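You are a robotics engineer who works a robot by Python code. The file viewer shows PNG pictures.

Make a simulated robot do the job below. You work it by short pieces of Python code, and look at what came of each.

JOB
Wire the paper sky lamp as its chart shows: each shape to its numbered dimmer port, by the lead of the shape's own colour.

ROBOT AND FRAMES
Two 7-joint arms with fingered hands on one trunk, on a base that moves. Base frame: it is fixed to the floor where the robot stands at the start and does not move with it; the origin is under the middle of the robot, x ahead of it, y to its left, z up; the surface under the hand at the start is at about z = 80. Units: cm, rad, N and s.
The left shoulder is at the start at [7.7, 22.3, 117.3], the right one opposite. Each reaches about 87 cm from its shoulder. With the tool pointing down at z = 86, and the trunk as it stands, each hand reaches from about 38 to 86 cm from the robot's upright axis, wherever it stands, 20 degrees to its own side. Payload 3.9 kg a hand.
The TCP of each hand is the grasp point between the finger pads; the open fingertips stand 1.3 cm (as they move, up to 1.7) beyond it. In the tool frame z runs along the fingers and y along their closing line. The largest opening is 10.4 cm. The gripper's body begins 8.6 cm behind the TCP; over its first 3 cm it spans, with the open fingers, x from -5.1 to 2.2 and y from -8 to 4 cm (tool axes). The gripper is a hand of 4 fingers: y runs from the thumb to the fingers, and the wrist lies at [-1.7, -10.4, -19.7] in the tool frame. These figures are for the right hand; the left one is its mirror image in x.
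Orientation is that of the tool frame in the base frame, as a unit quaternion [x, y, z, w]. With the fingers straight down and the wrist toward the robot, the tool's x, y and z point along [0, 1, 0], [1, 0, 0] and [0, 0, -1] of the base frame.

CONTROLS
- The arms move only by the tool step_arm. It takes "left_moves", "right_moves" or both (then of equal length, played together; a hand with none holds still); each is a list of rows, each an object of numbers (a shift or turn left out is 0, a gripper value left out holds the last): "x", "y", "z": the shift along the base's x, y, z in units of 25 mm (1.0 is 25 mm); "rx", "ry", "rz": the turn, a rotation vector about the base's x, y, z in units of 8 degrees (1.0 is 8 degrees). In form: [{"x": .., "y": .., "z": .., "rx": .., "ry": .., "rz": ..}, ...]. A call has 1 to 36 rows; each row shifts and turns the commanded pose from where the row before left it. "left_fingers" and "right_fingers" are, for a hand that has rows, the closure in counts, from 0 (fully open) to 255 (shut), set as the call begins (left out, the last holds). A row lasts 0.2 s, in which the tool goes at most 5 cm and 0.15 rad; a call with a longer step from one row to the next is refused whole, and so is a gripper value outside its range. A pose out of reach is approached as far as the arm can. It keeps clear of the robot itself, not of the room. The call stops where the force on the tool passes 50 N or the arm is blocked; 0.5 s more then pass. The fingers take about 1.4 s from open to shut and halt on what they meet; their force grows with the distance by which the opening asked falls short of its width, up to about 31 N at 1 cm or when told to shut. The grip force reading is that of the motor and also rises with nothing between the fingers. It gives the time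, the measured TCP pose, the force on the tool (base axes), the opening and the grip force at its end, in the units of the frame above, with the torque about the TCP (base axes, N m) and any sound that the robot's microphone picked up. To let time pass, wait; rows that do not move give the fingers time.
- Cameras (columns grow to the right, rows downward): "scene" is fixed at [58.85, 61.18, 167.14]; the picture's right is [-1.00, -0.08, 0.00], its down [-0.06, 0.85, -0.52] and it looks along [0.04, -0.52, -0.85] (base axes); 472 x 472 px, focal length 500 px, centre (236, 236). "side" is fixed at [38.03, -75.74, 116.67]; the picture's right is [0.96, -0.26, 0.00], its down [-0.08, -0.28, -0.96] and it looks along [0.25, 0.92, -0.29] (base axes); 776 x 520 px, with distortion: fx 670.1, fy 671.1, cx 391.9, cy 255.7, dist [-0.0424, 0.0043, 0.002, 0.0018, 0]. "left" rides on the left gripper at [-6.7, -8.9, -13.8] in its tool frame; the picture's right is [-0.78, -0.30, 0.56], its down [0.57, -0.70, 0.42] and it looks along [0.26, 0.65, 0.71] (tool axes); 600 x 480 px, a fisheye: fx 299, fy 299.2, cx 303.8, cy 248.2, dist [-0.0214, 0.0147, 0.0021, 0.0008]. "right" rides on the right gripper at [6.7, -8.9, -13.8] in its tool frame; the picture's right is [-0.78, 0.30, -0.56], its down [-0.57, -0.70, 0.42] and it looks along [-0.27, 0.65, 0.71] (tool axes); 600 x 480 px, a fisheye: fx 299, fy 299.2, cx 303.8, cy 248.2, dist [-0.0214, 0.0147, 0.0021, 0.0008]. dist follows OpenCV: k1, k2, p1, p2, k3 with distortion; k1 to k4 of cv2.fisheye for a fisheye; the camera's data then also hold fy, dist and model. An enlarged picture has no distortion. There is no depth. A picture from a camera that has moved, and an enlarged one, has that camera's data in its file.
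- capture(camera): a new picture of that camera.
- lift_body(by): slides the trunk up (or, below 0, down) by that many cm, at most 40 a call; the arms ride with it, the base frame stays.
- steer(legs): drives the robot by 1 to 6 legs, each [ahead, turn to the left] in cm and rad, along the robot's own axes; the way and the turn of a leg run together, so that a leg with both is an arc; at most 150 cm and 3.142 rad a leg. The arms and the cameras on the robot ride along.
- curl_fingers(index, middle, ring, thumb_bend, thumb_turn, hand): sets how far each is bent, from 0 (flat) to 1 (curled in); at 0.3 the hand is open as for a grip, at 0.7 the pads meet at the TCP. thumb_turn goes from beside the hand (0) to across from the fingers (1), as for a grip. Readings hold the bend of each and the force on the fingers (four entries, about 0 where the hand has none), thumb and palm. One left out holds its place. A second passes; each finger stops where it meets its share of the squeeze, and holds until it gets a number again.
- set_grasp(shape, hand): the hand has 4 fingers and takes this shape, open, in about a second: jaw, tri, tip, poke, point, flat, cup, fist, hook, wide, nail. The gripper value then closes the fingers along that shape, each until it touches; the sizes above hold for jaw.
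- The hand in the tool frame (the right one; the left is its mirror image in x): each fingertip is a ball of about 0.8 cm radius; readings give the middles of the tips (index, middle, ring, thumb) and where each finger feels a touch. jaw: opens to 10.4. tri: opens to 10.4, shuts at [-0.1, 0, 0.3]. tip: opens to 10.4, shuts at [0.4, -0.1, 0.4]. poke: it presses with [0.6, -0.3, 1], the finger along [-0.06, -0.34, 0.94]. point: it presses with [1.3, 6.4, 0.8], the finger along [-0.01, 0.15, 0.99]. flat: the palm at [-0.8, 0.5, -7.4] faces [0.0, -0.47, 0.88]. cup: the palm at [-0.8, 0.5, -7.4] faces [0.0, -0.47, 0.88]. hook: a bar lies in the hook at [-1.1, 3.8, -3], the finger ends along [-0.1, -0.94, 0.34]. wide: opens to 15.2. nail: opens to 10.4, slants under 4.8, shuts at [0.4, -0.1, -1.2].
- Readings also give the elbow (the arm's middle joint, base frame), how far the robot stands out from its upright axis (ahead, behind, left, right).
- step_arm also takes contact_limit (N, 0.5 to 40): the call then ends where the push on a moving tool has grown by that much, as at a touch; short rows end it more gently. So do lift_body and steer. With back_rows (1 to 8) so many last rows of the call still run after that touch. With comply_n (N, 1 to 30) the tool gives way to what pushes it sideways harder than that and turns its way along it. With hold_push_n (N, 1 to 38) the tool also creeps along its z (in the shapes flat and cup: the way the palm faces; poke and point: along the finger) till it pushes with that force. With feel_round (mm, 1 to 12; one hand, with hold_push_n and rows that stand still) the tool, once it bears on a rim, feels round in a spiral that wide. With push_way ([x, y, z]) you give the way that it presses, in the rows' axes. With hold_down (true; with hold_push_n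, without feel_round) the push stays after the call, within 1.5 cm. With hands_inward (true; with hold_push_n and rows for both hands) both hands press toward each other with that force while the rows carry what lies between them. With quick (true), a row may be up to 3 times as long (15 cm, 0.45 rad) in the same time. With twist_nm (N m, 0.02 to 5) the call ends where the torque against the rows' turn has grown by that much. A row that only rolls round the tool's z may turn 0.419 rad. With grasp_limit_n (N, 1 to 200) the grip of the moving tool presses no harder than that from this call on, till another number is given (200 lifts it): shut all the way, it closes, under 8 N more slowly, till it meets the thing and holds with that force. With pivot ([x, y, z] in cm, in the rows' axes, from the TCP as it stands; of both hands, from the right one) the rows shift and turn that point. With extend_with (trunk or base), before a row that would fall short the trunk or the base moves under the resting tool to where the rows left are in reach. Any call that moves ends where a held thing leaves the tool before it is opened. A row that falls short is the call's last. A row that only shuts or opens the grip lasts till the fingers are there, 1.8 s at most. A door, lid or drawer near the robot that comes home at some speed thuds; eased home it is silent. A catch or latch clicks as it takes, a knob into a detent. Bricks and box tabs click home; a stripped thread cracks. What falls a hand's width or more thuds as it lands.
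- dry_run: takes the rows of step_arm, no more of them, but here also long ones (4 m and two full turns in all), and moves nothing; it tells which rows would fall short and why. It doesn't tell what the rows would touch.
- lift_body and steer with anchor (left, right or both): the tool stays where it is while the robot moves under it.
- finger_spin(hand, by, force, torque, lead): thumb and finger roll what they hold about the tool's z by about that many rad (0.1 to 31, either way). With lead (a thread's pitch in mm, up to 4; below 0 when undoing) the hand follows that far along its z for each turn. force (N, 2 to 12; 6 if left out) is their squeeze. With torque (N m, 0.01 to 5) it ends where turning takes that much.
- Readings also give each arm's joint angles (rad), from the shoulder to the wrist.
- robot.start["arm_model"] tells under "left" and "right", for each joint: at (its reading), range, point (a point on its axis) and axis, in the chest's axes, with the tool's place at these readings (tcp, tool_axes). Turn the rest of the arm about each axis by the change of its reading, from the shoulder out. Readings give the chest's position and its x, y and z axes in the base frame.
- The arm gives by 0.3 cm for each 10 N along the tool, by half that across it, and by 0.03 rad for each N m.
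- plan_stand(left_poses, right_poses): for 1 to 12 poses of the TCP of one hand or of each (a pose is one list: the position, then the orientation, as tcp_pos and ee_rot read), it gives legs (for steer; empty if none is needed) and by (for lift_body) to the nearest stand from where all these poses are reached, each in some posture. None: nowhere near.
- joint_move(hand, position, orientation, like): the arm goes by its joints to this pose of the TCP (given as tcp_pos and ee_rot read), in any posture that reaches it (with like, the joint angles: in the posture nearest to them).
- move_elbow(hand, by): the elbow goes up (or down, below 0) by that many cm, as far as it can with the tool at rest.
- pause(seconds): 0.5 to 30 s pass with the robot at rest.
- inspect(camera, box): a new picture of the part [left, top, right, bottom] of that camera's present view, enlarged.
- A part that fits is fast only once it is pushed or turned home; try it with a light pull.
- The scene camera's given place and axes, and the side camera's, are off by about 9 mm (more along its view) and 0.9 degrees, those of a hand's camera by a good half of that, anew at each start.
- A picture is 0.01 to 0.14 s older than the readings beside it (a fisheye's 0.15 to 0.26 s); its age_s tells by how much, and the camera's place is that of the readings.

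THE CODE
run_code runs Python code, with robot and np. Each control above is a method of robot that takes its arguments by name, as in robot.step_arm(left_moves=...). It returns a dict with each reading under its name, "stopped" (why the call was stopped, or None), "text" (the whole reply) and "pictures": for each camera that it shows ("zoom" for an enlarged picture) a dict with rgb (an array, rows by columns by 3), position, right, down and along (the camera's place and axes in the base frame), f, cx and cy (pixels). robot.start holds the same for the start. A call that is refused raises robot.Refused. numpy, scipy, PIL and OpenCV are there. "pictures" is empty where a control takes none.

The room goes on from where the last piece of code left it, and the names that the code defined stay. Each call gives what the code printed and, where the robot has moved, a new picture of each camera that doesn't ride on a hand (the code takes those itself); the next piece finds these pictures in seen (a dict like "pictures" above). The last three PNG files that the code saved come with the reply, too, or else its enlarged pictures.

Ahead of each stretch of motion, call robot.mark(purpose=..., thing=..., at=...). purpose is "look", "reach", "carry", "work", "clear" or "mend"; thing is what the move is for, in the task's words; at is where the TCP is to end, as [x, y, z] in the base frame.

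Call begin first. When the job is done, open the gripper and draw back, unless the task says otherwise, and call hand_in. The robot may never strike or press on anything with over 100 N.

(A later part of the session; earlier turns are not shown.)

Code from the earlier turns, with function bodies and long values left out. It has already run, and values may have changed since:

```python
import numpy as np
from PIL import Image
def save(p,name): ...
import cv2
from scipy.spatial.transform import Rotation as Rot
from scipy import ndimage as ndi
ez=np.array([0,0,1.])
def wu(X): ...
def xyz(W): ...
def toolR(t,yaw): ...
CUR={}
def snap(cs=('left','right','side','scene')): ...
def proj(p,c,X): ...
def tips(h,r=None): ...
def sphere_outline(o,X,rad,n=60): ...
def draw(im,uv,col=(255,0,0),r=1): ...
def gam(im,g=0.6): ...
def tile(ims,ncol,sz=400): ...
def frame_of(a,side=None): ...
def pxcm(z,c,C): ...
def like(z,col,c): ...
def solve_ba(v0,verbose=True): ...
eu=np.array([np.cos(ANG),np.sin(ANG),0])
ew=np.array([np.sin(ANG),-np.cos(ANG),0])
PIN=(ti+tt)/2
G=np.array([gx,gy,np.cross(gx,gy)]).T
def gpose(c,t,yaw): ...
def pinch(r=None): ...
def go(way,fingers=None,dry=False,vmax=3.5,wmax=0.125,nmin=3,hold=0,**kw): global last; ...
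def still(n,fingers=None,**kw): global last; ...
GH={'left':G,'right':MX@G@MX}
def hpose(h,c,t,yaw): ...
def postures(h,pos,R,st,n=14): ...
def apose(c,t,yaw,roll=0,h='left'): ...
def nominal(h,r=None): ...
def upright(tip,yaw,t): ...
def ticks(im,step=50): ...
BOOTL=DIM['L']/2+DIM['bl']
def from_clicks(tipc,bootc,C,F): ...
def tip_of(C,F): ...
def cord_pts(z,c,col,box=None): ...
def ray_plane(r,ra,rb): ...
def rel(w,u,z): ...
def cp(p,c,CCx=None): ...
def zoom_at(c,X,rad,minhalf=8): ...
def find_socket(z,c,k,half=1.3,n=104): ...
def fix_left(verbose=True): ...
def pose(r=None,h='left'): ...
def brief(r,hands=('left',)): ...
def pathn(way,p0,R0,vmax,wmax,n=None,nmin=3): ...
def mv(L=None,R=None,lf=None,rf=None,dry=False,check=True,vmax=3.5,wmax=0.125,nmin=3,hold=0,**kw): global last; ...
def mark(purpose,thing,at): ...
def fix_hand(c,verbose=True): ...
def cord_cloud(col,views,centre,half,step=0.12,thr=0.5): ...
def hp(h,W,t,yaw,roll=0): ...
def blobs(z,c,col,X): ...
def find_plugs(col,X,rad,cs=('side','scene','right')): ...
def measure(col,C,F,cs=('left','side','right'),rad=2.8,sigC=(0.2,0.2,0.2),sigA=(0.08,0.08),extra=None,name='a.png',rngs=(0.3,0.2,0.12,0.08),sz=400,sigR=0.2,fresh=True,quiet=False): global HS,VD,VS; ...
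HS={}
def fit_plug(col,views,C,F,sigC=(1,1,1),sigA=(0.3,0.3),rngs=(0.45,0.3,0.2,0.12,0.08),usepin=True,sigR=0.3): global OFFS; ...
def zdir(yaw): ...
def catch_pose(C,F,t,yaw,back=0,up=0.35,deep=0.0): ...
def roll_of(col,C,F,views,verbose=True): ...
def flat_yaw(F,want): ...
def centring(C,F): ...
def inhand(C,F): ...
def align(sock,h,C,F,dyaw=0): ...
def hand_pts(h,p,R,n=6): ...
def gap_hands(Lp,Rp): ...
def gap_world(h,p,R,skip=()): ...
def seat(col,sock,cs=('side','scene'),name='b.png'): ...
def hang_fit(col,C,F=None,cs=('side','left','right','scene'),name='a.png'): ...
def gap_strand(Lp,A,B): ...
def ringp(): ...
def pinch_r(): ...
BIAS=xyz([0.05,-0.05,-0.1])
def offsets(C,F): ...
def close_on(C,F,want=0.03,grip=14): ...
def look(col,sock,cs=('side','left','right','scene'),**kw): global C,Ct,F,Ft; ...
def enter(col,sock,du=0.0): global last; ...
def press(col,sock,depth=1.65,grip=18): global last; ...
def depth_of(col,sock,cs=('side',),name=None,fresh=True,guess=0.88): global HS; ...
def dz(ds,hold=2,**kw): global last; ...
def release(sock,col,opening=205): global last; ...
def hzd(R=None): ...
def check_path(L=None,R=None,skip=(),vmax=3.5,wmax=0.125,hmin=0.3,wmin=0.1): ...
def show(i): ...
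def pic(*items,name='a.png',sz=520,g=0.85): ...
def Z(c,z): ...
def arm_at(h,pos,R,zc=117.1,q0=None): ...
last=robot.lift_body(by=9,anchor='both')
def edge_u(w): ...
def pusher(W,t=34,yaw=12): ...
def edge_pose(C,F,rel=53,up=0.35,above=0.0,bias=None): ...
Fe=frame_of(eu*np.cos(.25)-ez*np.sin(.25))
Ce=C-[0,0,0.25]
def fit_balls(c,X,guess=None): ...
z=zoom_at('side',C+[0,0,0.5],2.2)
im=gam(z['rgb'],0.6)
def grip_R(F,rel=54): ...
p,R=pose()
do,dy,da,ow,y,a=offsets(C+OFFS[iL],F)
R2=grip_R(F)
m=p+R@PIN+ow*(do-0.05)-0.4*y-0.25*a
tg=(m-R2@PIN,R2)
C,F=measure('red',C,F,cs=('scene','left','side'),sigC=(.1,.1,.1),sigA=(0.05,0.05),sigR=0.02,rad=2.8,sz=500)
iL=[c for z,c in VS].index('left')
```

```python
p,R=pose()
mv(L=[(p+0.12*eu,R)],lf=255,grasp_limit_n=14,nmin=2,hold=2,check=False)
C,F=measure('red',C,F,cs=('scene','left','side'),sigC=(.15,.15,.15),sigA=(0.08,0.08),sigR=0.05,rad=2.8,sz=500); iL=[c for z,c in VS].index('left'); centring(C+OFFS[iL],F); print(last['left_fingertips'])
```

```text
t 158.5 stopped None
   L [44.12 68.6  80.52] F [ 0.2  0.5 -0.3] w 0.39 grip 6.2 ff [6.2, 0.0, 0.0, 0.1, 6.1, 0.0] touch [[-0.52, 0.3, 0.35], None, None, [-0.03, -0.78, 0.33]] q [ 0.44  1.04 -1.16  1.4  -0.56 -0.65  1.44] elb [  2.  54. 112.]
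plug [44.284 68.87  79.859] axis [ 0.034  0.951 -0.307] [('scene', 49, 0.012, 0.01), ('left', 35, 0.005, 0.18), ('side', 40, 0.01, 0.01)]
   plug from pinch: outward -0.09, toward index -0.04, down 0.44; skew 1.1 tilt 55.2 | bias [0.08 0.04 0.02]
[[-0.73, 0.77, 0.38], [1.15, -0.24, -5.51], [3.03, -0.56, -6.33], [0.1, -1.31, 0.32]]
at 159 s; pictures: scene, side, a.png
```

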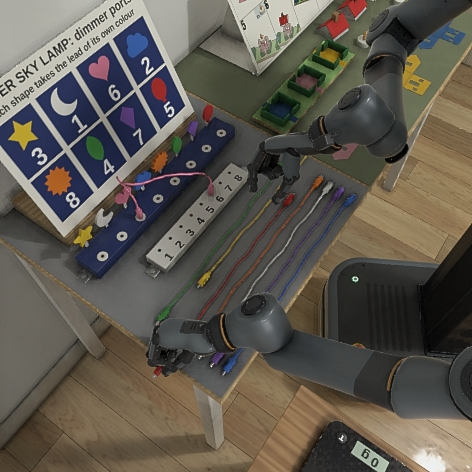

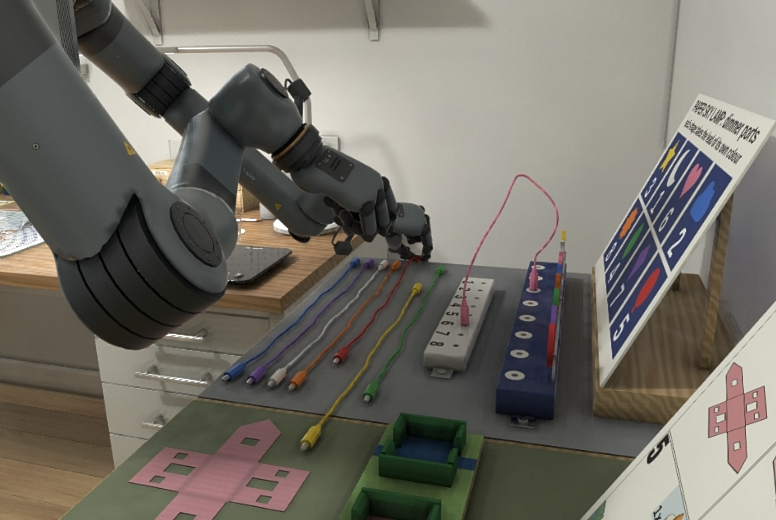

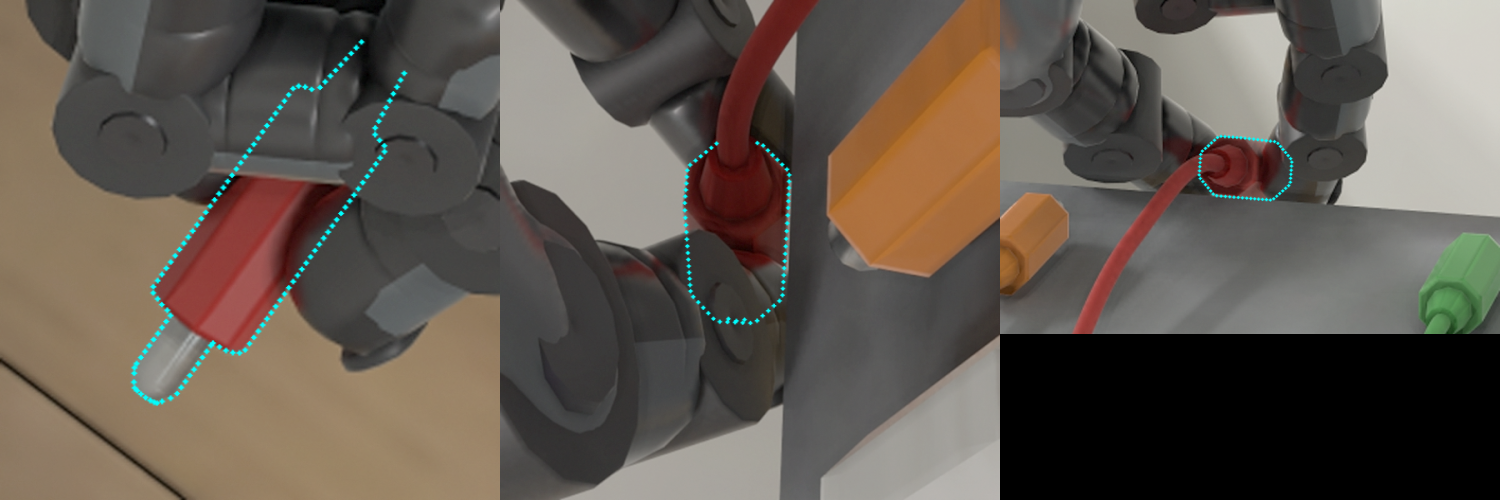

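```python
Ct,Ft=inhand(C,F); p,R=pose()
wl=[(p+[0,0,3.0],R,2.0),hp('left',[45,64,89],0,14),upright(xyz([45,57,90.5]),40,-35)]
print(check_path(L=wl,wmin=-1))
mark('carry','red lead',wl[-1][0])
mv(L=wl,lf=255,grasp_limit_n=14,hold=2)
snap()
pic(('side',xyz([45,44,90]),14),('scene',xyz([45,42,88]),24),name='a.png',sz=620); save(CUR['right'],'b.png')
```

```text
gaps: hands (15.0, 'cam', 'cam', 30) {'left': (0.49, 'table', 'thumb3', 0)} of 32
True
t 162.2 stopped None
   L [44.42 57.29 93.21] F [0.4 0.  0.2] w 0.52 grip 6.4 ff [5.6, 0.0, 0.0, 0.0, 5.8, 0.1] touch [[-0.51, 0.34, 0.42], None, None, [-0.12, -0.63, 0.38]] q [ 0.44  1.44 -0.97  2.    0.65 -0.51  1.8 ] elb [ -3.  56. 122.]
at 162 s; pictures: scene, side, a.png, b.png
```

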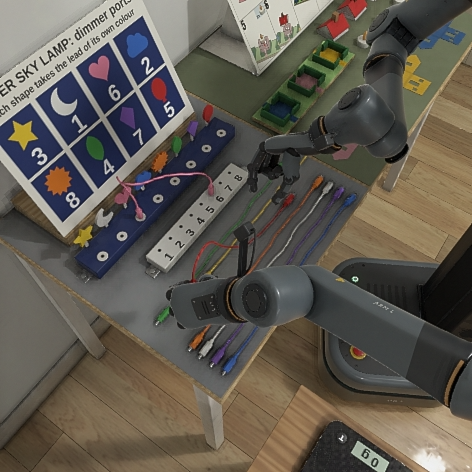

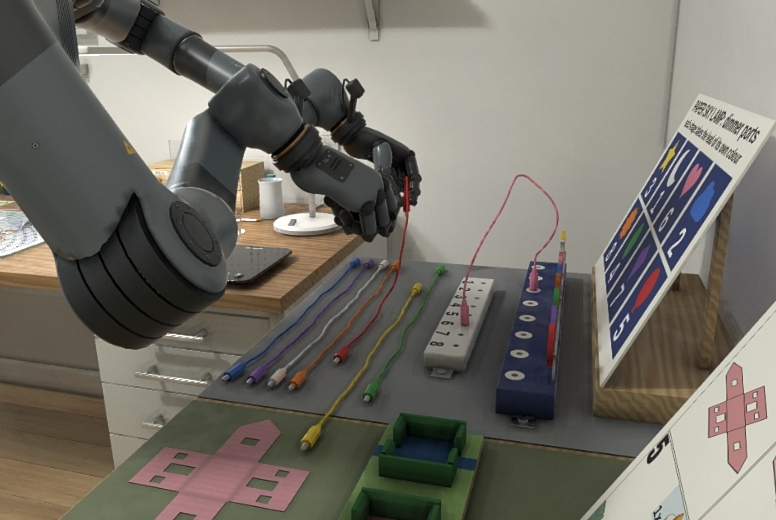

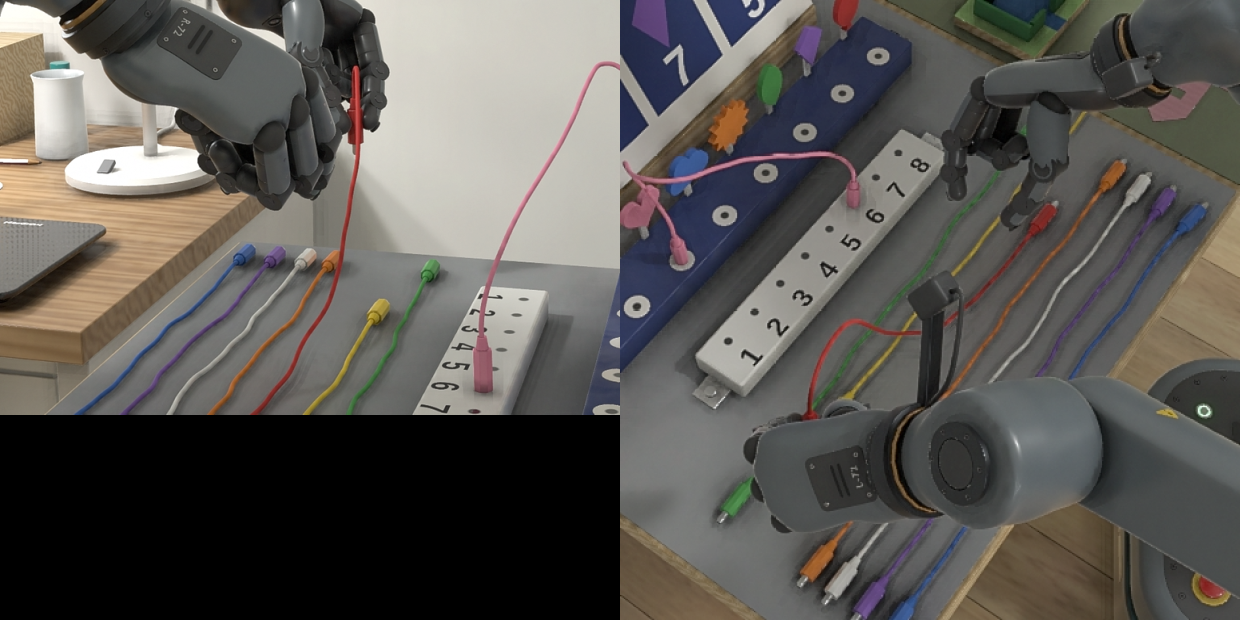

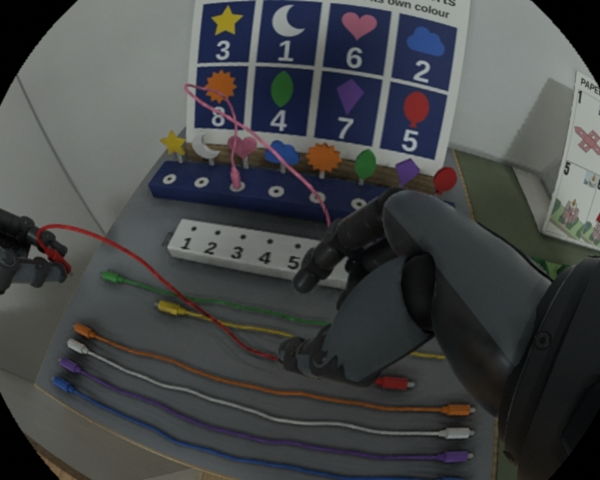

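```python
from scipy.spatial import cKDTree
from scipy.sparse.csgraph import dijkstra
def trace(col,start,centre,half,cs=('side','scene','right'),need=None,step=0.3,tol=0.28):
    """points of the cord (work frame) ordered by their length from start"""
    g=[np.arange(-h,h+1e-6,step) for h in half]; Wg=np.stack(np.meshgrid(*g,indexing='ij'),-1).reshape(-1,3)+np.array(centre); X=xyz(Wg); cnt=np.zeros(len(X),int)
    for c in cs:
        z=zoom_at(c,xyz(centre),max(half)*1.15)
        if z is None: continue
        D=ndi.distance_transform_edt(like(z,col,c)<0.35); uv=proj(z,c,X); o,_=cp(z,c)
        d=ndi.map_coordinates(D,[uv[:,1],uv[:,0]],order=1,cval=99)/pxcm(z,c,xyz(centre))*np.linalg.norm(X-o,axis=1)/np.linalg.norm(xyz(centre)-o)
        cnt+=d<tol
    P=Wg[cnt>=(need or len(cs))]; P=np.vstack([wu(start),P]); t=cKDTree(P); M=t.sparse_distance_matrix(t,1.6).tocsr(); s=dijkstra(M,indices=0)
    out=[]
    for a in np.arange(1,42,1.0):
        m=np.abs(s-a)<0.6
        if m.any(): out.append(np.r_[a,np.median(P[m],0),P[m].std(0).max()])
    return np.array(out)
fix_hand('right'); p,R=pose(); C,F=p+R@Ct,R@Ft
TR=trace('red',C-F[:,0]*BOOTL,[45,42,89],(4,19,10)); print(TR.round(1))
```

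```text
right fix 9 [ 0.242 -0.123 -0.168] [-0.02 -0.21 -0.03] cost 1.8
[[ 1.  44.9 56.6 94.6  0.9]
 [ 2.  45.2 56.3 93.7  1.8]
 [ 3.  45.2 55.7 97.3  1.9]
 [ 4.  45.8 54.5 97.6  0.4]
 [ 5.  46.1 53.3 97.3  0.5]
 [ 6.  46.1 52.4 97.3  0.7]
 [ 7.  46.4 51.5 96.7  0.8]
 [ 8.  46.7 50.6 95.8  0.9]
 [ 9.  47.  49.7 94.9  0.7]
 [10.  47.  49.1 94.   0.5]
 [11.  47.3 48.5 93.1  0.4]
 [12.  47.3 47.9 92.2  0.5]
 [13.  47.2 47.5 91.3  0.4]
 [14.  47.  47.  90.4  0.3]
 [15.  47.  46.4 89.5  0.3]
 [16.  47.  46.1 88.6  0.3]
 [17.  46.8 45.5 87.7  0.3]
 [18.  46.7 44.9 86.8  0.3]
 [19.  47.  44.6 86.2  0.3]
 [20.  47.  44.5 85.5  0.2]
 [21.  46.7 43.1 84.4  0.3]
 [22.  46.7 42.5 83.8  0.3]
 [23.  46.4 42.2 83.2  0.2]]
at 162 s; pictures: 1767_zoom.png, 1768_zoom.png, 1769_zoom.png
```

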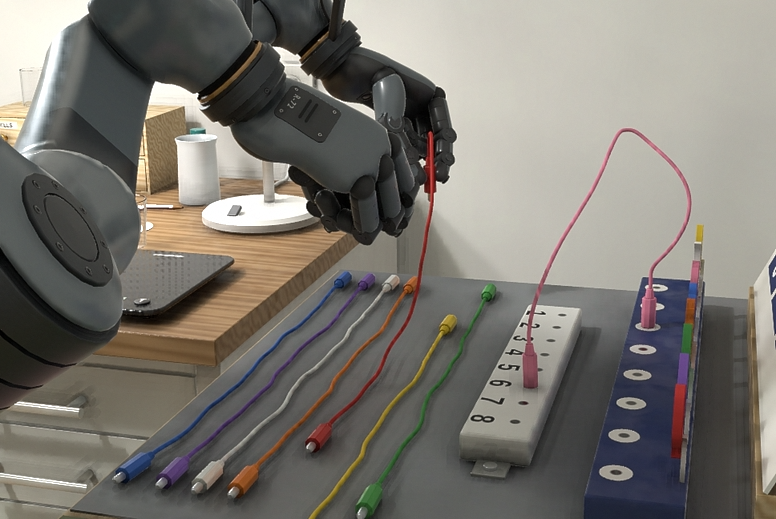

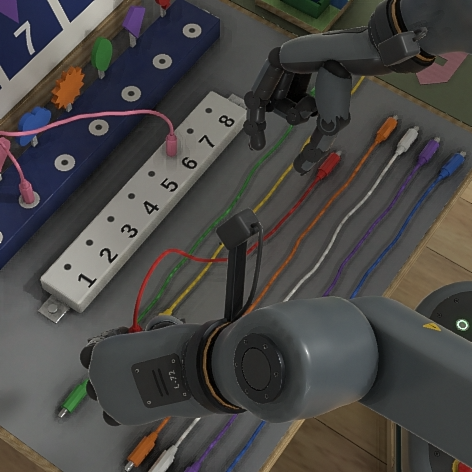

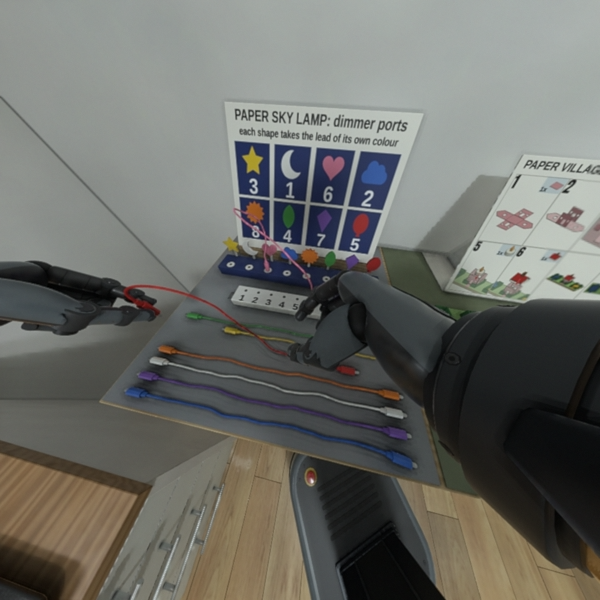

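```python
def ring_pose(P,t,yaw,back=0.0):
    p,R=hp('right',P,t,yaw); return p+R[:,2]*(1.1-back),R
P=TR[(TR[:,0]>=18)&(TR[:,0]<=21),1:4].mean(0); print(P)
wr=[ring_pose(P,46,14,4.5),ring_pose(P,48,12)]
print(check_path(R=wr),gap_world('right',*wr[-1]))
mark('reach','red lead, cord',wr[-1][0])
mv(R=wr,vmax=2.5)
mv(R=[pose(None,'right')],rf=255,grasp_limit_n=4,nmin=2,check=False)
snap()
pic(('side',xyz(P),4.5),('right',xyz(P),4.5),('left',xyz(P),5),sz=500,g=0.65); brief(last,('left',))
```

```text
[46.85  44.263 85.713]
   gaps: hands (12.1, 'thumb3', 'thumb3', 11) {'right': (3.65, 'table', 'ring1', 11)} of 12
True [(3.65, 'table', 'ring1'), (5.59, 'dimmer', 'ring1'), (8.61, 'D6', 'palmR')]
t 164.3 stopped None
   R [46.67 44.63 84.99] F [-1.2 -0.8  0.9] w 2.96 grip 0.0 ff [0.0, 0.1, 0.0, 0.0, 0.0, 0.0] touch None q [ 0.49  0.23 -1.23  1.51 -0.29 -1.01  2.46] elb [ 41.  -5. 101.]
t 166.2 stopped None
   R [46.68 44.62 84.98] F [-0. -0. -0.] w 0.0 grip 4.4 ff [0.0, 0.1, 0.0, 0.1, 0.0, 0.0] touch None q [ 0.49  0.23 -1.23  1.51 -0.29 -1.    2.46] elb [ 41.  -5. 101.]
t 166.2 stopped None
   L [44.44 57.34 93.19] F [0.  0.2 0. ] w 0.52 grip 6.7 ff [5.9, 0.0, 0.0, 0.0, 5.9, 0.0] touch [[-0.56, 0.3, 0.41], None, None, [-0.08, -0.67, 0.31]] q [ 0.45  1.44 -0.97  2.    0.65 -0.51  1.8 ] elb [ -3.  56. 122.]
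at 166 s; pictures: scene, side, a.png
```

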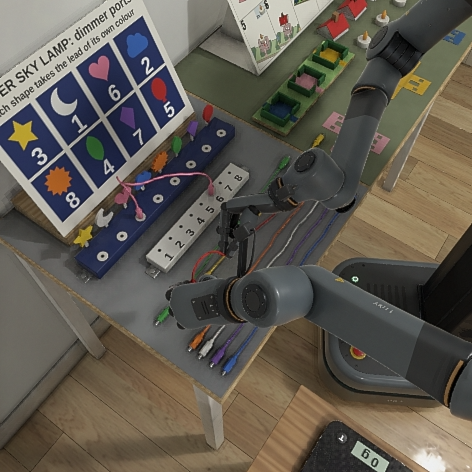

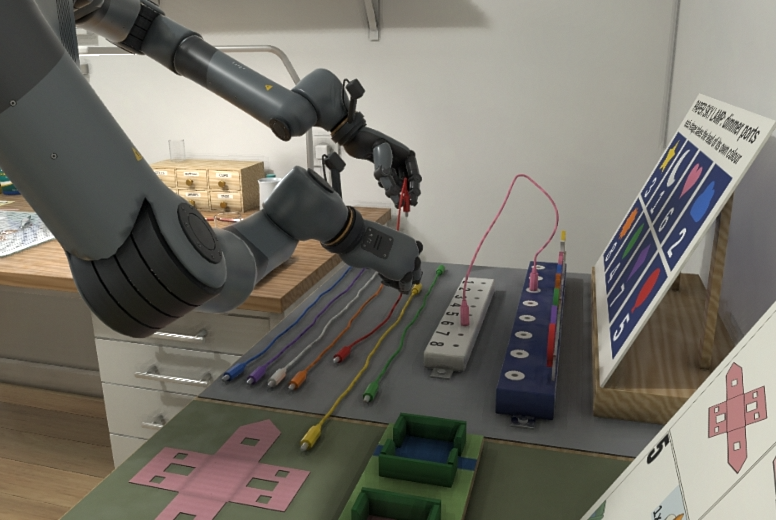

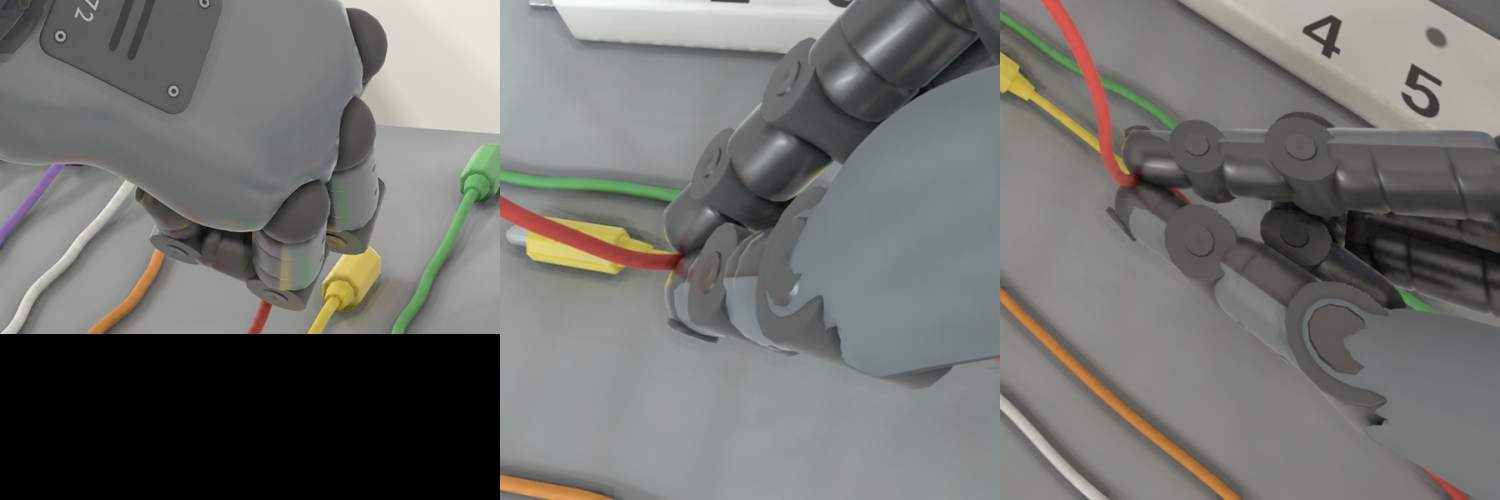

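```python
wr=[hp('right',[46.3,43,95],46,15),hp('right',[46.5,41,106],42,25),hp('right',[48,39,113],40,32)]
wl=[upright(xyz([46,52,91]),58,-35)]
print(check_path(L=wl,R=wr))
mark('carry','red lead',wr[-1][0])
mv(L=wl,R=wr,lf=255,grasp_limit_n=15,vmax=3.0,hold=2)
snap(); fix_hand('right',False)
print([(wu(P).round(2),n) for P,n in find_plugs('red',xyz([49,38,95]),12,cs=('side','scene','right','left'))])
pic(('side',xyz([48,42,100]),18),('scene',xyz([48,44,100]),18),name='a.png',sz=620)
```

```text
gaps: hands (6.4, 'cam', 'thumb3', 17) {'left': (12.24, 'table', 'thumb3', 0), 'right': (4.02, 'table', 'ring1', 0)} of 22
True
t 169.5 stopped None
   L [45.45 52.19 93.66] F [ 0.2  0.1 -0. ] w 0.63 grip 6.6 ff [6.5, 0.0, 0.0, 0.0, 6.5, 0.0] touch [[-0.6, 0.24, 0.45], None, None, [-0.08, -0.71, 0.3]] q [ 0.36  1.27 -0.9   2.15  0.29 -0.95  2.26] elb [ -3.  55. 117.]
   R [ 48.21  38.65 113.15] F [-0.4 -0.1  0.3] w 0.0 grip 15.0 ff [0.0, 0.0, 0.1, 0.0, 0.0, 0.0] touch None q [ 0.79  0.47 -0.8   2.19  0.49 -1.55  1.82] elb [ 50.  -6. 110.]
[(array([46.09, 51.91, 94.28]), 2), (array([45.99, 52.84, 92.28]), 2), (array([44.52, 28.33, 84.25]), 2), (array([ 45.  ,  45.11, 107.07]), 2)]
at 172 s; pictures: scene, side, a.png
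```

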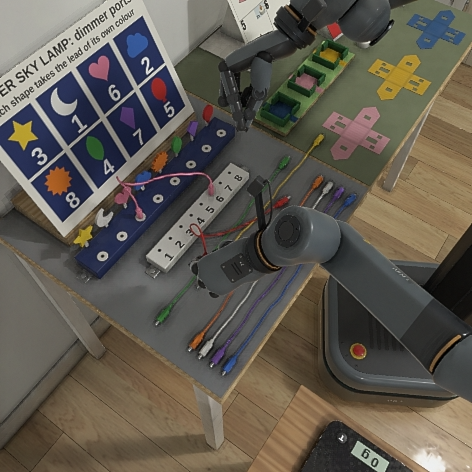

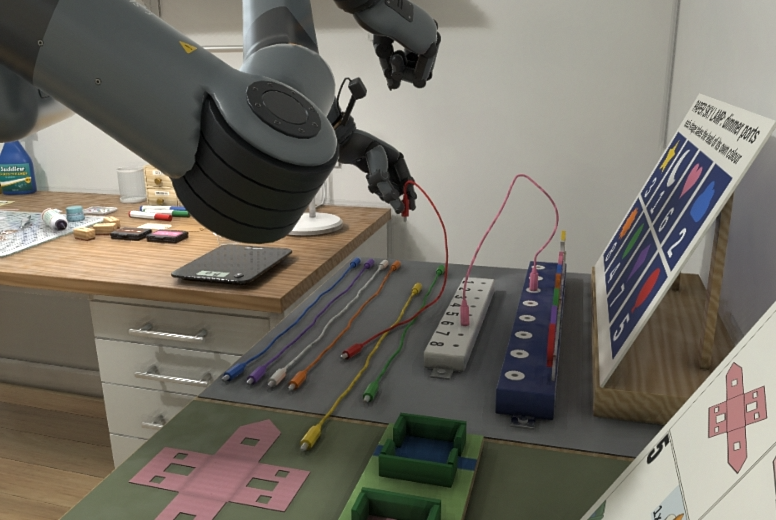

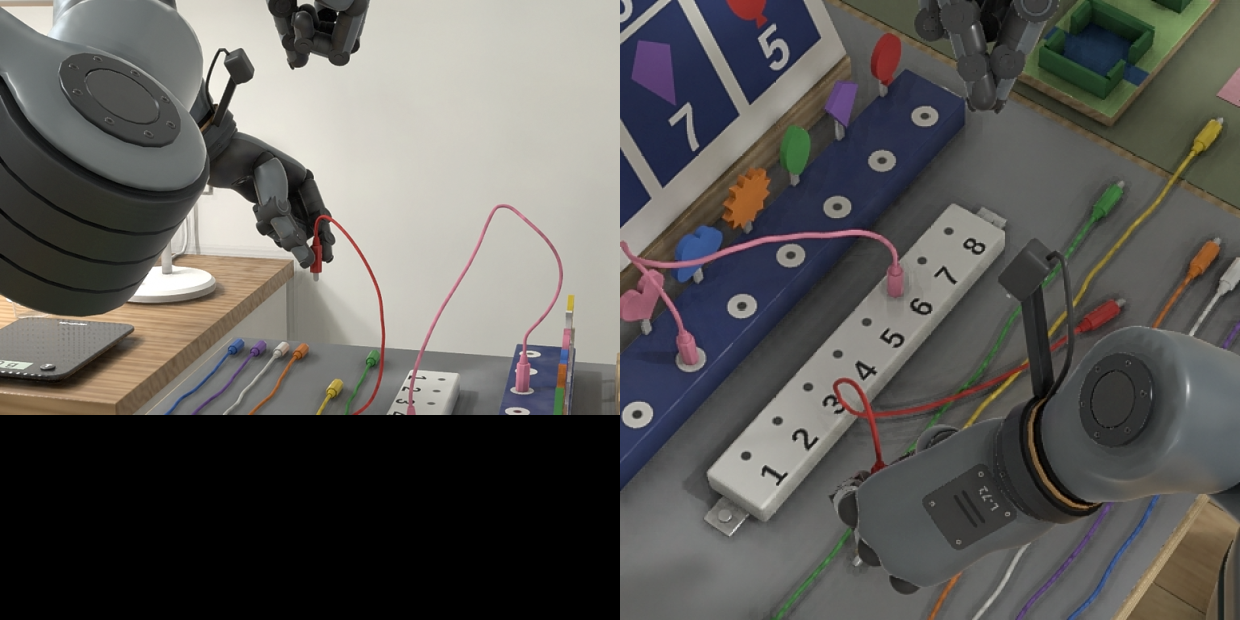

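```python
print(last['right_fingertips'],last['left_fingertips'])
snap(); fix_hand('right'); fix_hand('left'); p,R=pose(); C,F=p+R@Ct,R@Ft
TR=trace('red',C-F[:,0]*BOOTL,[49,40,89],(7,17,10),cs=('side','scene','right','left'),need=3); print(TR.round(1))
save(CUR['left'],'a.png'); save(CUR['right'],'b.png')
```

```text
[[0.7, -0.22, 0.14], [-1.09, -0.29, -4.88], [-3.02, -0.7, -5.61], [-0.38, -0.32, 0.22]] [[-0.73, 0.77, 0.38], [1.1, -0.15, -5.67], [3.0, -0.49, -6.44], [0.12, -1.26, 0.19]]
right fix 4 [ 0.127  0.109 -0.063] [ 0.03 -0.13  0.07] cost 0.6
left fix 11 [0.264 0.059 0.173] [-0.21  0.    0.02] cost 1.8
[[ 1.  45.9 51.8 95.2  0.8]
 [ 2.  46.2 51.5 94.3  1.8]
 [ 3.  46.5 50.9 97.   2.4]
 [ 4.  48.  50.  97.3  2. ]
 [ 5.  49.5 49.1 96.1  1.1]
 [ 6.  50.4 48.8 95.2  0.9]
 [ 7.  51.  48.5 94.3  1. ]
 [ 8.  51.6 48.2 93.4  0.8]
 [ 9.  52.2 48.2 92.5  0.9]
 [10.  52.5 48.2 91.3  1.1]
 [11.  52.8 48.8 90.4  1.5]
 [12.  53.1 47.  89.5  2.1]
 [13.  53.4 46.7 88.6  2.5]
 [14.  53.4 46.4 87.7  2.9]
 [15.  53.7 46.1 86.8  3.2]
 [16.  53.7 45.8 85.9  3.3]
 [17.  53.4 45.2 85.   3.1]
 [18.  53.4 44.3 84.4  3.1]
 [19.  53.4 44.3 83.2  3.9]
 [20.  53.1 43.4 82.6  4.6]
 [21.  52.8 42.8 82.   3.8]
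 [22.  52.2 41.9 81.4  0.8]
 [23.  51.6 40.7 81.1  0.8]
 [24.  51.  39.8 81.1  0.8]
 [25.  50.7 38.9 80.8  0.8]
 [26.  50.1 37.7 80.5  0.8]
 [27.  49.5 36.8 80.5  0.9]
 [28.  48.9 35.9 80.5  0.9]
 [29.  48.6 35.  80.5  0.9]
 [30.  48.3 34.1 80.5  0.9]
 [31.  47.7 33.2 80.4  0.7]
 [32.  47.4 32.3 80.2  0.6]
 [33.  46.8 31.1 80.8  0.7]
 [34.  46.8 30.2 80.8  0.9]
 [35.  46.5 29.3 80.5  0.9]
 [36.  46.2 28.1 81.1  1.1]
 [37.  45.6 27.5 82.   1.6]
 [38.  45.3 26.6 81.7  1.8]
 [39.  45.3 25.4 80.5  1.4]
 [40.  45.3 24.8 80.1  2.7]
 [41.  45.9 33.2 84.9  0.1]]
at 178 s; pictures: a.png, b.png
```

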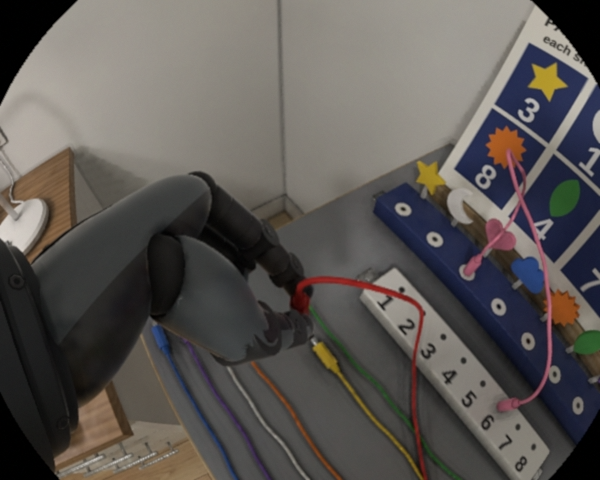

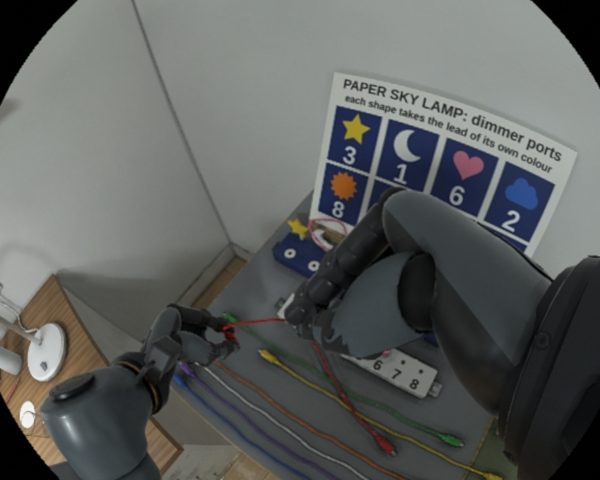

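```python
wl=[upright(xyz([45,58,98.0]),42,-35)]
wr=[hp('right',[47,35,102],42,22),ring_pose(np.array([45.5,41.5,89.0]),42,14,5.5)]
print(check_path(L=wl,R=wr))
mark('mend','red lead, cord',ring_pose(np.array([45.5,42,89.0]),42,14)[0])
mv(L=wl,R=wr,lf=250,rf=175,vmax=3.0,hold=3)
snap(); fix_hand('right'); fix_hand('left'); p,R=pose(); C,F=p+R@Ct,R@Ft
TR=trace('red',C-F[:,0]*BOOTL,[47,43,93],(5,18,13),cs=('scene','right','left')); print(TR.round(1))
save(CUR['left'],'a.png'); save(CUR['right'],'b.png')
```

```text
gaps: hands (7.0, 'cam', 'thumb3', 0) {'left': (12.84, 'table', 'thumb3', 0), 'right': (10.94, 'D6', 'ring1', 17)} of 18
True
t 181.6 stopped None
   L [ 44.63  58.2  100.79] F [ 0.2  0.  -0. ] w 0.64 grip 4.0 ff [4.8, 0.0, 0.0, 0.1, 4.8, 0.0] touch [[-0.46, 0.28, 0.37], None, None, [-0.13, -0.72, 0.38]] q [ 0.49  1.58 -0.85  2.12  0.87 -0.61  1.76] elb [ -4.  56. 127.]
   R [46.   38.02 92.48] F [ 0.1 -0.  -0.1] w 2.91 grip 0.0 ff [0.0, 0.1, 0.1, 0.1, 0.0, 0.1] touch None q [ 0.43  0.4  -1.16  1.94 -0.17 -1.3   2.22] elb [ 42. -10. 102.]
right fix 8 [ 0.248  0.029 -0.013] [ 0.07 -0.33  0.01] cost 1.8
left fix 13 [ 0.043 -0.044  0.138] [-0.13 -0.01 -0.01] cost 0.6
[[  1.   45.3  57.7 102.5   0.8]
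 [  2.   45.6  56.8 103.7   1.3]
 [  3.   46.2  55.6 103.1   1.1]
 [  4.   46.5  54.7 102.2   1.6]
 [  5.   46.5  53.8 101.3   1.7]
 [  6.   46.8  53.2 100.1   1.3]
 [  7.   46.8  52.3  99.5   1.3]
 [  8.   46.8  51.4  98.6   1.3]
 [  9.   46.5  50.8  98.    0.6]
 [ 10.   46.8  50.2  97.1   0.4]
 [ 11.   46.8  49.6  96.2   0.4]
 [ 12.   46.5  49.3  95.6   0.4]
 [ 13.   46.5  48.7  94.7   0.4]
 [ 14.   46.5  48.1  93.8   0.3]
 [ 15.   46.5  47.5  92.9   0.3]
 [ 16.   46.5  46.9  92.    0.4]
 [ 17.   46.5  46.6  91.1   0.4]
 [ 18.   46.5  46.   90.5   0.4]
 [ 19.   46.8  45.4  89.6   0.4]
 [ 20.   46.8  44.8  88.7   0.5]
 [ 21.   46.8  44.1  88.1   0.4]
 [ 22.   46.5  43.6  87.2   0.4]
 [ 23.   46.5  43.   86.5   0.3]
 [ 24.   46.5  42.6  85.7   0.2]]
at 182 s; pictures: scene, side, a.png, b.png
```

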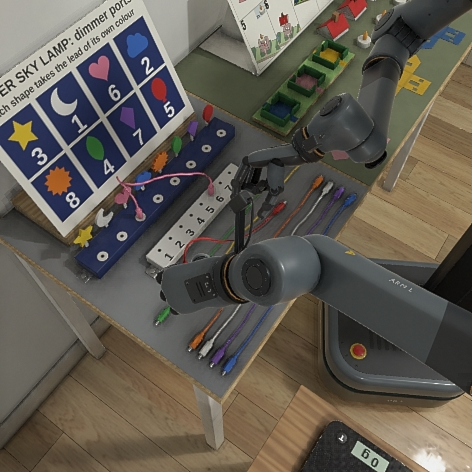

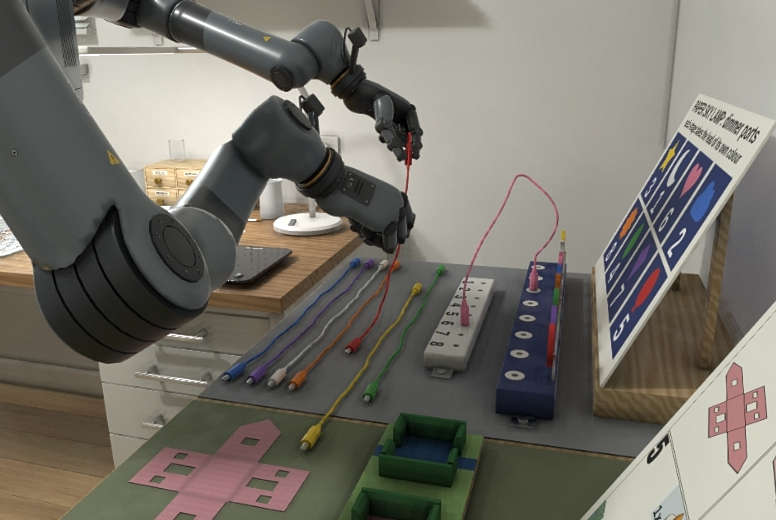

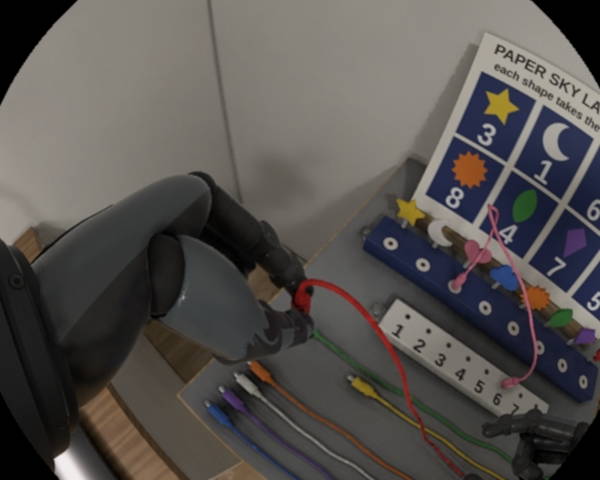

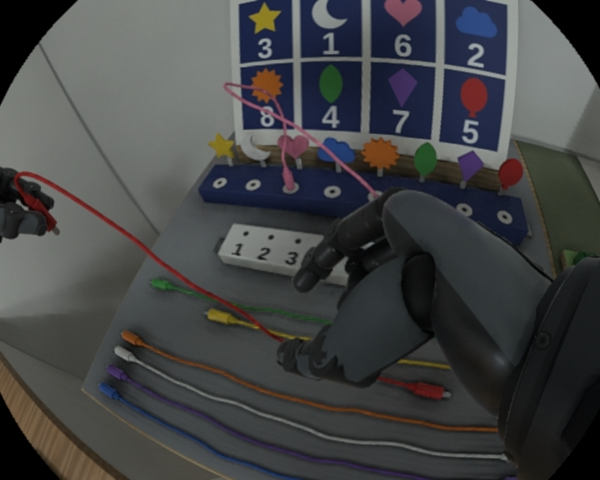

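```python
P=TR[(TR[:,0]>=20)&(TR[:,0]<=22),1:4].mean(0); print(P)
tg=ring_pose(P-[0.2,0,0],48,10,-0.35)
print(check_path(R=[tg]))
mark('reach','red lead, cord',tg[0])
mv(L=[pose()],R=[tg],lf=255,grasp_limit_n=14,vmax=2.5,hold=2)
def in_ring(col,P):
    """where the cord crosses the plane of the right thumb and index, in that hand's axes"""
    snap(); fix_hand('right',False); fix_hand('left',False)
    vs=[(zoom_at(c,xyz(P),5),c) for c in ('right','left','scene','side')]; vs=[v for v in vs if v[0] is not None]
    pr,Rr=pose(None,'right'); Rg=Rr@GH['right']; m=pinch_r()
    g=np.stack(np.meshgrid(np.arange(-4,4.01,.5),np.arange(-2.5,2.51,.1),np.arange(-3,3.01,.1),indexing='ij'),-1); X=m+g.reshape(-1,3)@Rg.T; cnt=np.zeros(len(X))
    for z,c in vs:
        D=ndi.distance_transform_edt(like(z,col,c)<0.35); uv=proj(z,c,X); d=ndi.map_coordinates(D,[uv[:,1],uv[:,0]],order=1,cval=99)/pxcm(z,c,xyz(P)); cnt+=np.exp(-(d/0.15)**2)
    cnt=cnt.reshape(g.shape[:3])
    for i in range(0,len(g),2):
        w=cnt[i]>cnt[i].max()-0.15; print('   x %.0f: views %.1f  y %.2f z %.2f (+-%.1f)'%(g[i,0,0,0],cnt[i].max(),g[i][w][:,1].mean(),g[i][w][:,2].mean(),g[i][w][:,1:].std(0).max()))
    Image.fromarray(tile([gam(z['rgb'],0.65) for z,c in vs[:3]],3,500)).save('a.png')
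in_ring('red',P)
```

```text
[46.7  44.15 88.  ]
   gaps: hands (14.6, 'thumb1', 'cam', 9) {'right': (5.7, 'table', 'ring1', 9)} of 10
True
t 183.3 stopped None
   L [ 44.64  58.19 100.79] F [-0.3  0.4 -0.4] w 0.57 grip 6.5 ff [5.7, 0.0, 0.0, 0.0, 5.7, 0.1] touch [[-0.47, 0.21, 0.43], None, None, [-0.15, -0.69, 0.26]] q [ 0.49  1.58 -0.85  2.12  0.87 -0.61  1.76] elb [ -4.  56. 127.]
   R [46.43 44.87 87.12] F [ 0.3 -0.3  0.1] w 2.91 grip 0.0 ff [0.0, 0.1, 0.1, 0.0, 0.0, 0.0] touch None q [ 0.48  0.21 -1.2   1.55 -0.3  -1.08  2.43] elb [ 40.  -5. 101.]
   x -4: views 2.0  y -0.54 z -1.20 (+-1.2)
   x -3: views 2.1  y 1.03 z 0.55 (+-1.3)
   x -2: views 3.0  y 0.13 z -0.80 (+-0.1)
   x -1: views 3.0  y 0.17 z -1.07 (+-0.3)
   x 0: views 3.0  y 0.44 z -1.06 (+-0.3)
   x 1: views 3.0  y 0.55 z -1.13 (+-0.3)
   x 2: views 3.0  y 0.57 z -1.25 (+-0.3)
   x 3: views 3.0  y 0.58 z -1.38 (+-0.2)
   x 4: views 3.0  y 0.59 z -1.52 (+-0.2)
at 183 s; pictures: scene, side, a.png
```

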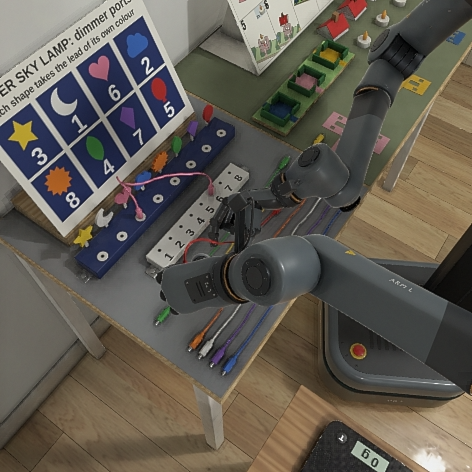

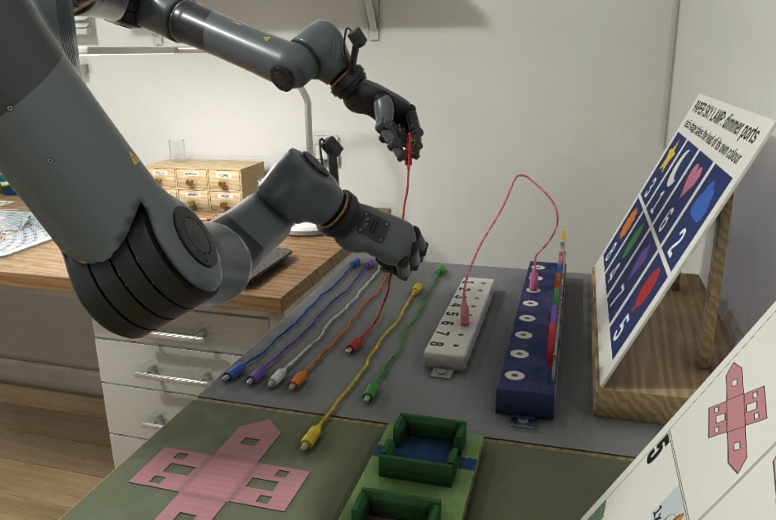

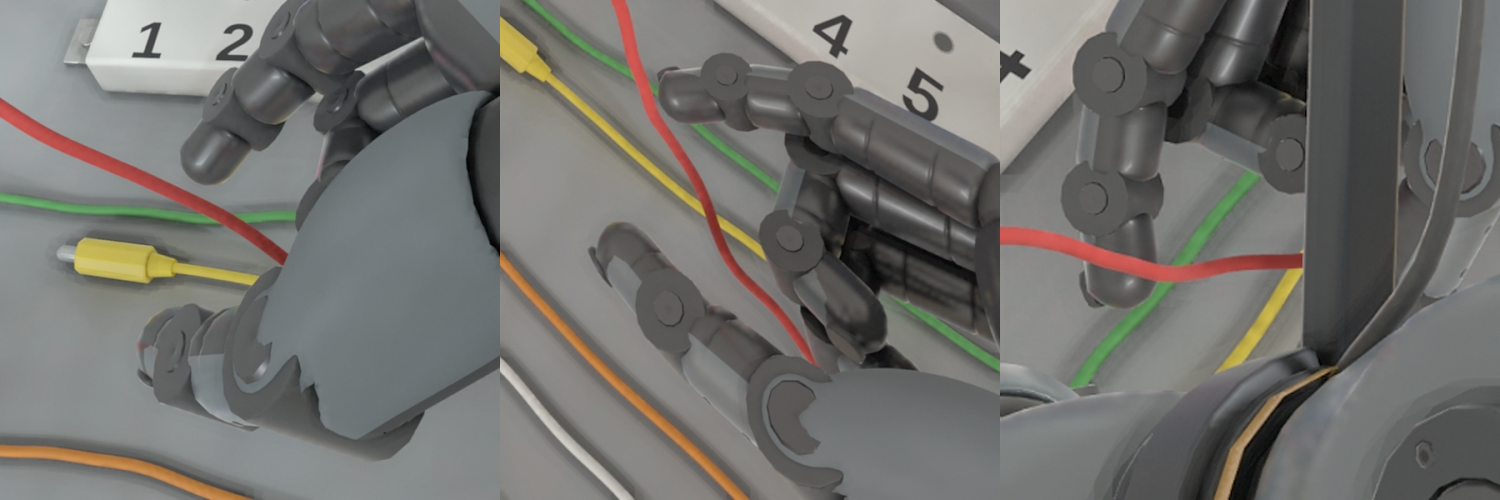

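```python
pr,Rr=pose(None,'right'); Rg=Rr@GH['right']
mv(R=[(pr+0.35*Rg[:,1]+0.3*Rg[:,2],Rr)],rf=255,grasp_limit_n=3.5,nmin=2,hold=1,check=False)
print(last['right_fingertips'])
in_ring('red',P)
```

```text
t 184.6 stopped None
   R [46.74 45.1  86.88] F [ 0.3 -0.4  0.3] w 0.02 grip 1.8 ff [0.0, 0.0, 0.0, 0.0, 0.0, 0.0] touch None q [ 0.48  0.2  -1.2   1.53 -0.3  -1.08  2.44] elb [ 40.  -5. 101.]
[[0.71, 0.5, 0.53], [-1.1, -0.27, -4.59], [-3.02, -0.72, -5.4], [-0.04, -0.88, 0.28]]
   x -4: views 2.0  y 0.53 z -0.13 (+-0.0)
   x -3: views 2.0  y 1.62 z 1.54 (+-1.0)
   x -2: views 2.0  y 1.20 z 0.71 (+-0.9)
   x -1: views 3.0  y 0.20 z -1.03 (+-0.1)
   x 0: views 3.0  y 0.16 z -1.25 (+-0.3)
   x 1: views 3.0  y 0.19 z -1.37 (+-0.3)
   x 2: views 3.0  y 0.21 z -1.51 (+-0.3)
   x 3: views 3.0  y 0.22 z -1.63 (+-0.3)
   x 4: views 3.0  y 0.19 z -1.79 (+-0.2)
at 185 s; pictures: scene, side, a.png
```

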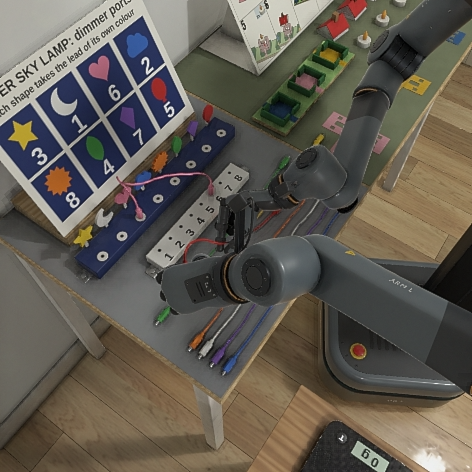

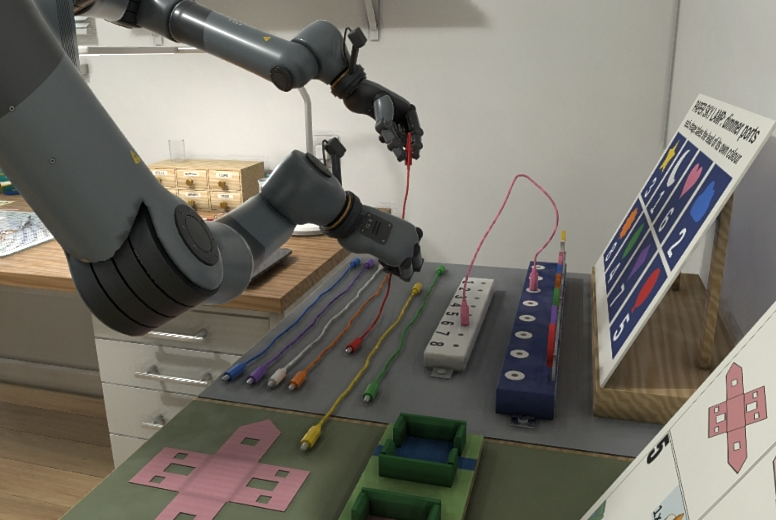

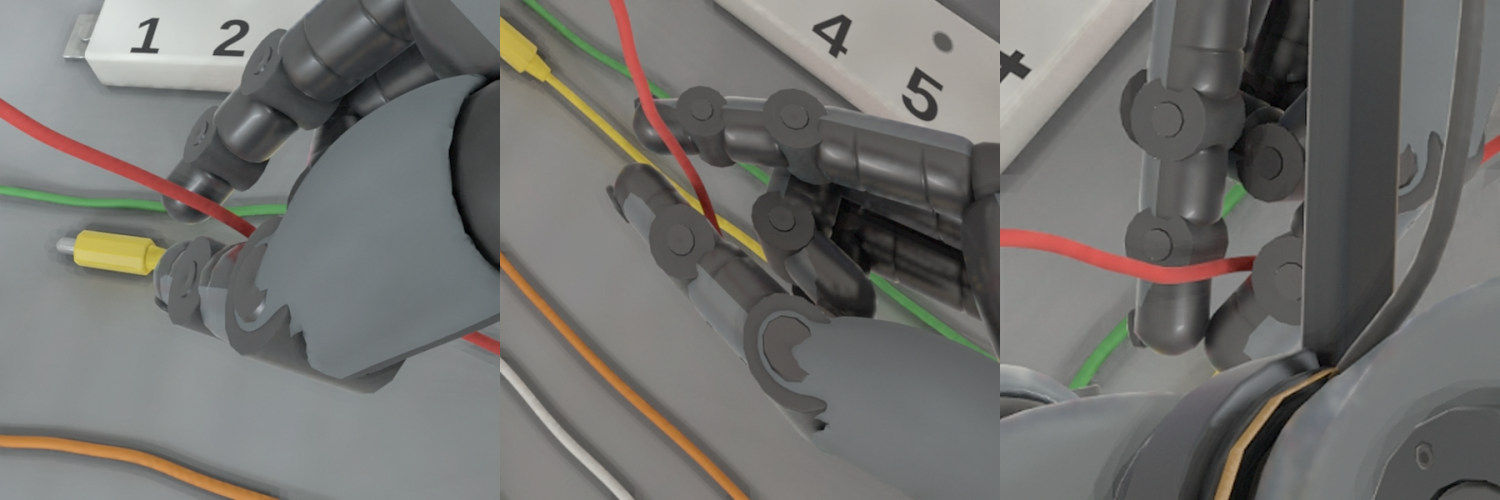

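```python
wr=[hp('right',[46.3,42,96],46,15),hp('right',[46.5,40,106],42,25),hp('right',[48.5,37,114],40,32)]
wl=[upright(xyz([47,48,94]),60,-35)]
print(check_path(L=wl,R=wr))
mark('carry','red lead',wr[-1][0])
mv(L=wl,R=wr,vmax=3.0,hold=2)
snap(); fix_hand('right',False)
print([(wu(P).round(2),n) for P,n in find_plugs('red',xyz([50,35,95]),9,cs=('side','scene','right','left'))])
pic(('side',xyz([48,42,102]),18),('scene',xyz([48,40,100]),18),name='a.png',sz=620)
```

```text
gaps: hands (4.5, 'cam', 'thumb3', 20) {'left': (15.48, 'dimmer', 'index3', 21), 'right': (5.9, 'table', 'ring1', 0)} of 22
True
t 187.8 stopped None
   L [46.5  48.19 96.7 ] F [ 0.2 -1.8  2.8] w 0.48 grip 14.1 ff [13.3, 0.0, 0.1, 0.1, 13.6, 0.0] touch [[-0.55, 0.3, 0.37], None, None, [-0.02, -0.86, 0.21]] q [ 0.44  1.23 -0.94  2.26  0.29 -1.14  2.32] elb [ -0.  55. 117.]
   R [ 48.61  36.52 114.06] F [ 0.1  1.6 -3.3] w 0.02 grip 3.2 ff [0.1, 0.1, 0.0, 0.0, 0.0, 0.1] touch None q [ 0.74  0.49 -0.74  2.25  0.51 -1.58  1.79] elb [ 50.  -7. 109.]
[(array([50.31, 34.95, 93.16]), 4)]
at 191 s; pictures: scene, side, a.png
```

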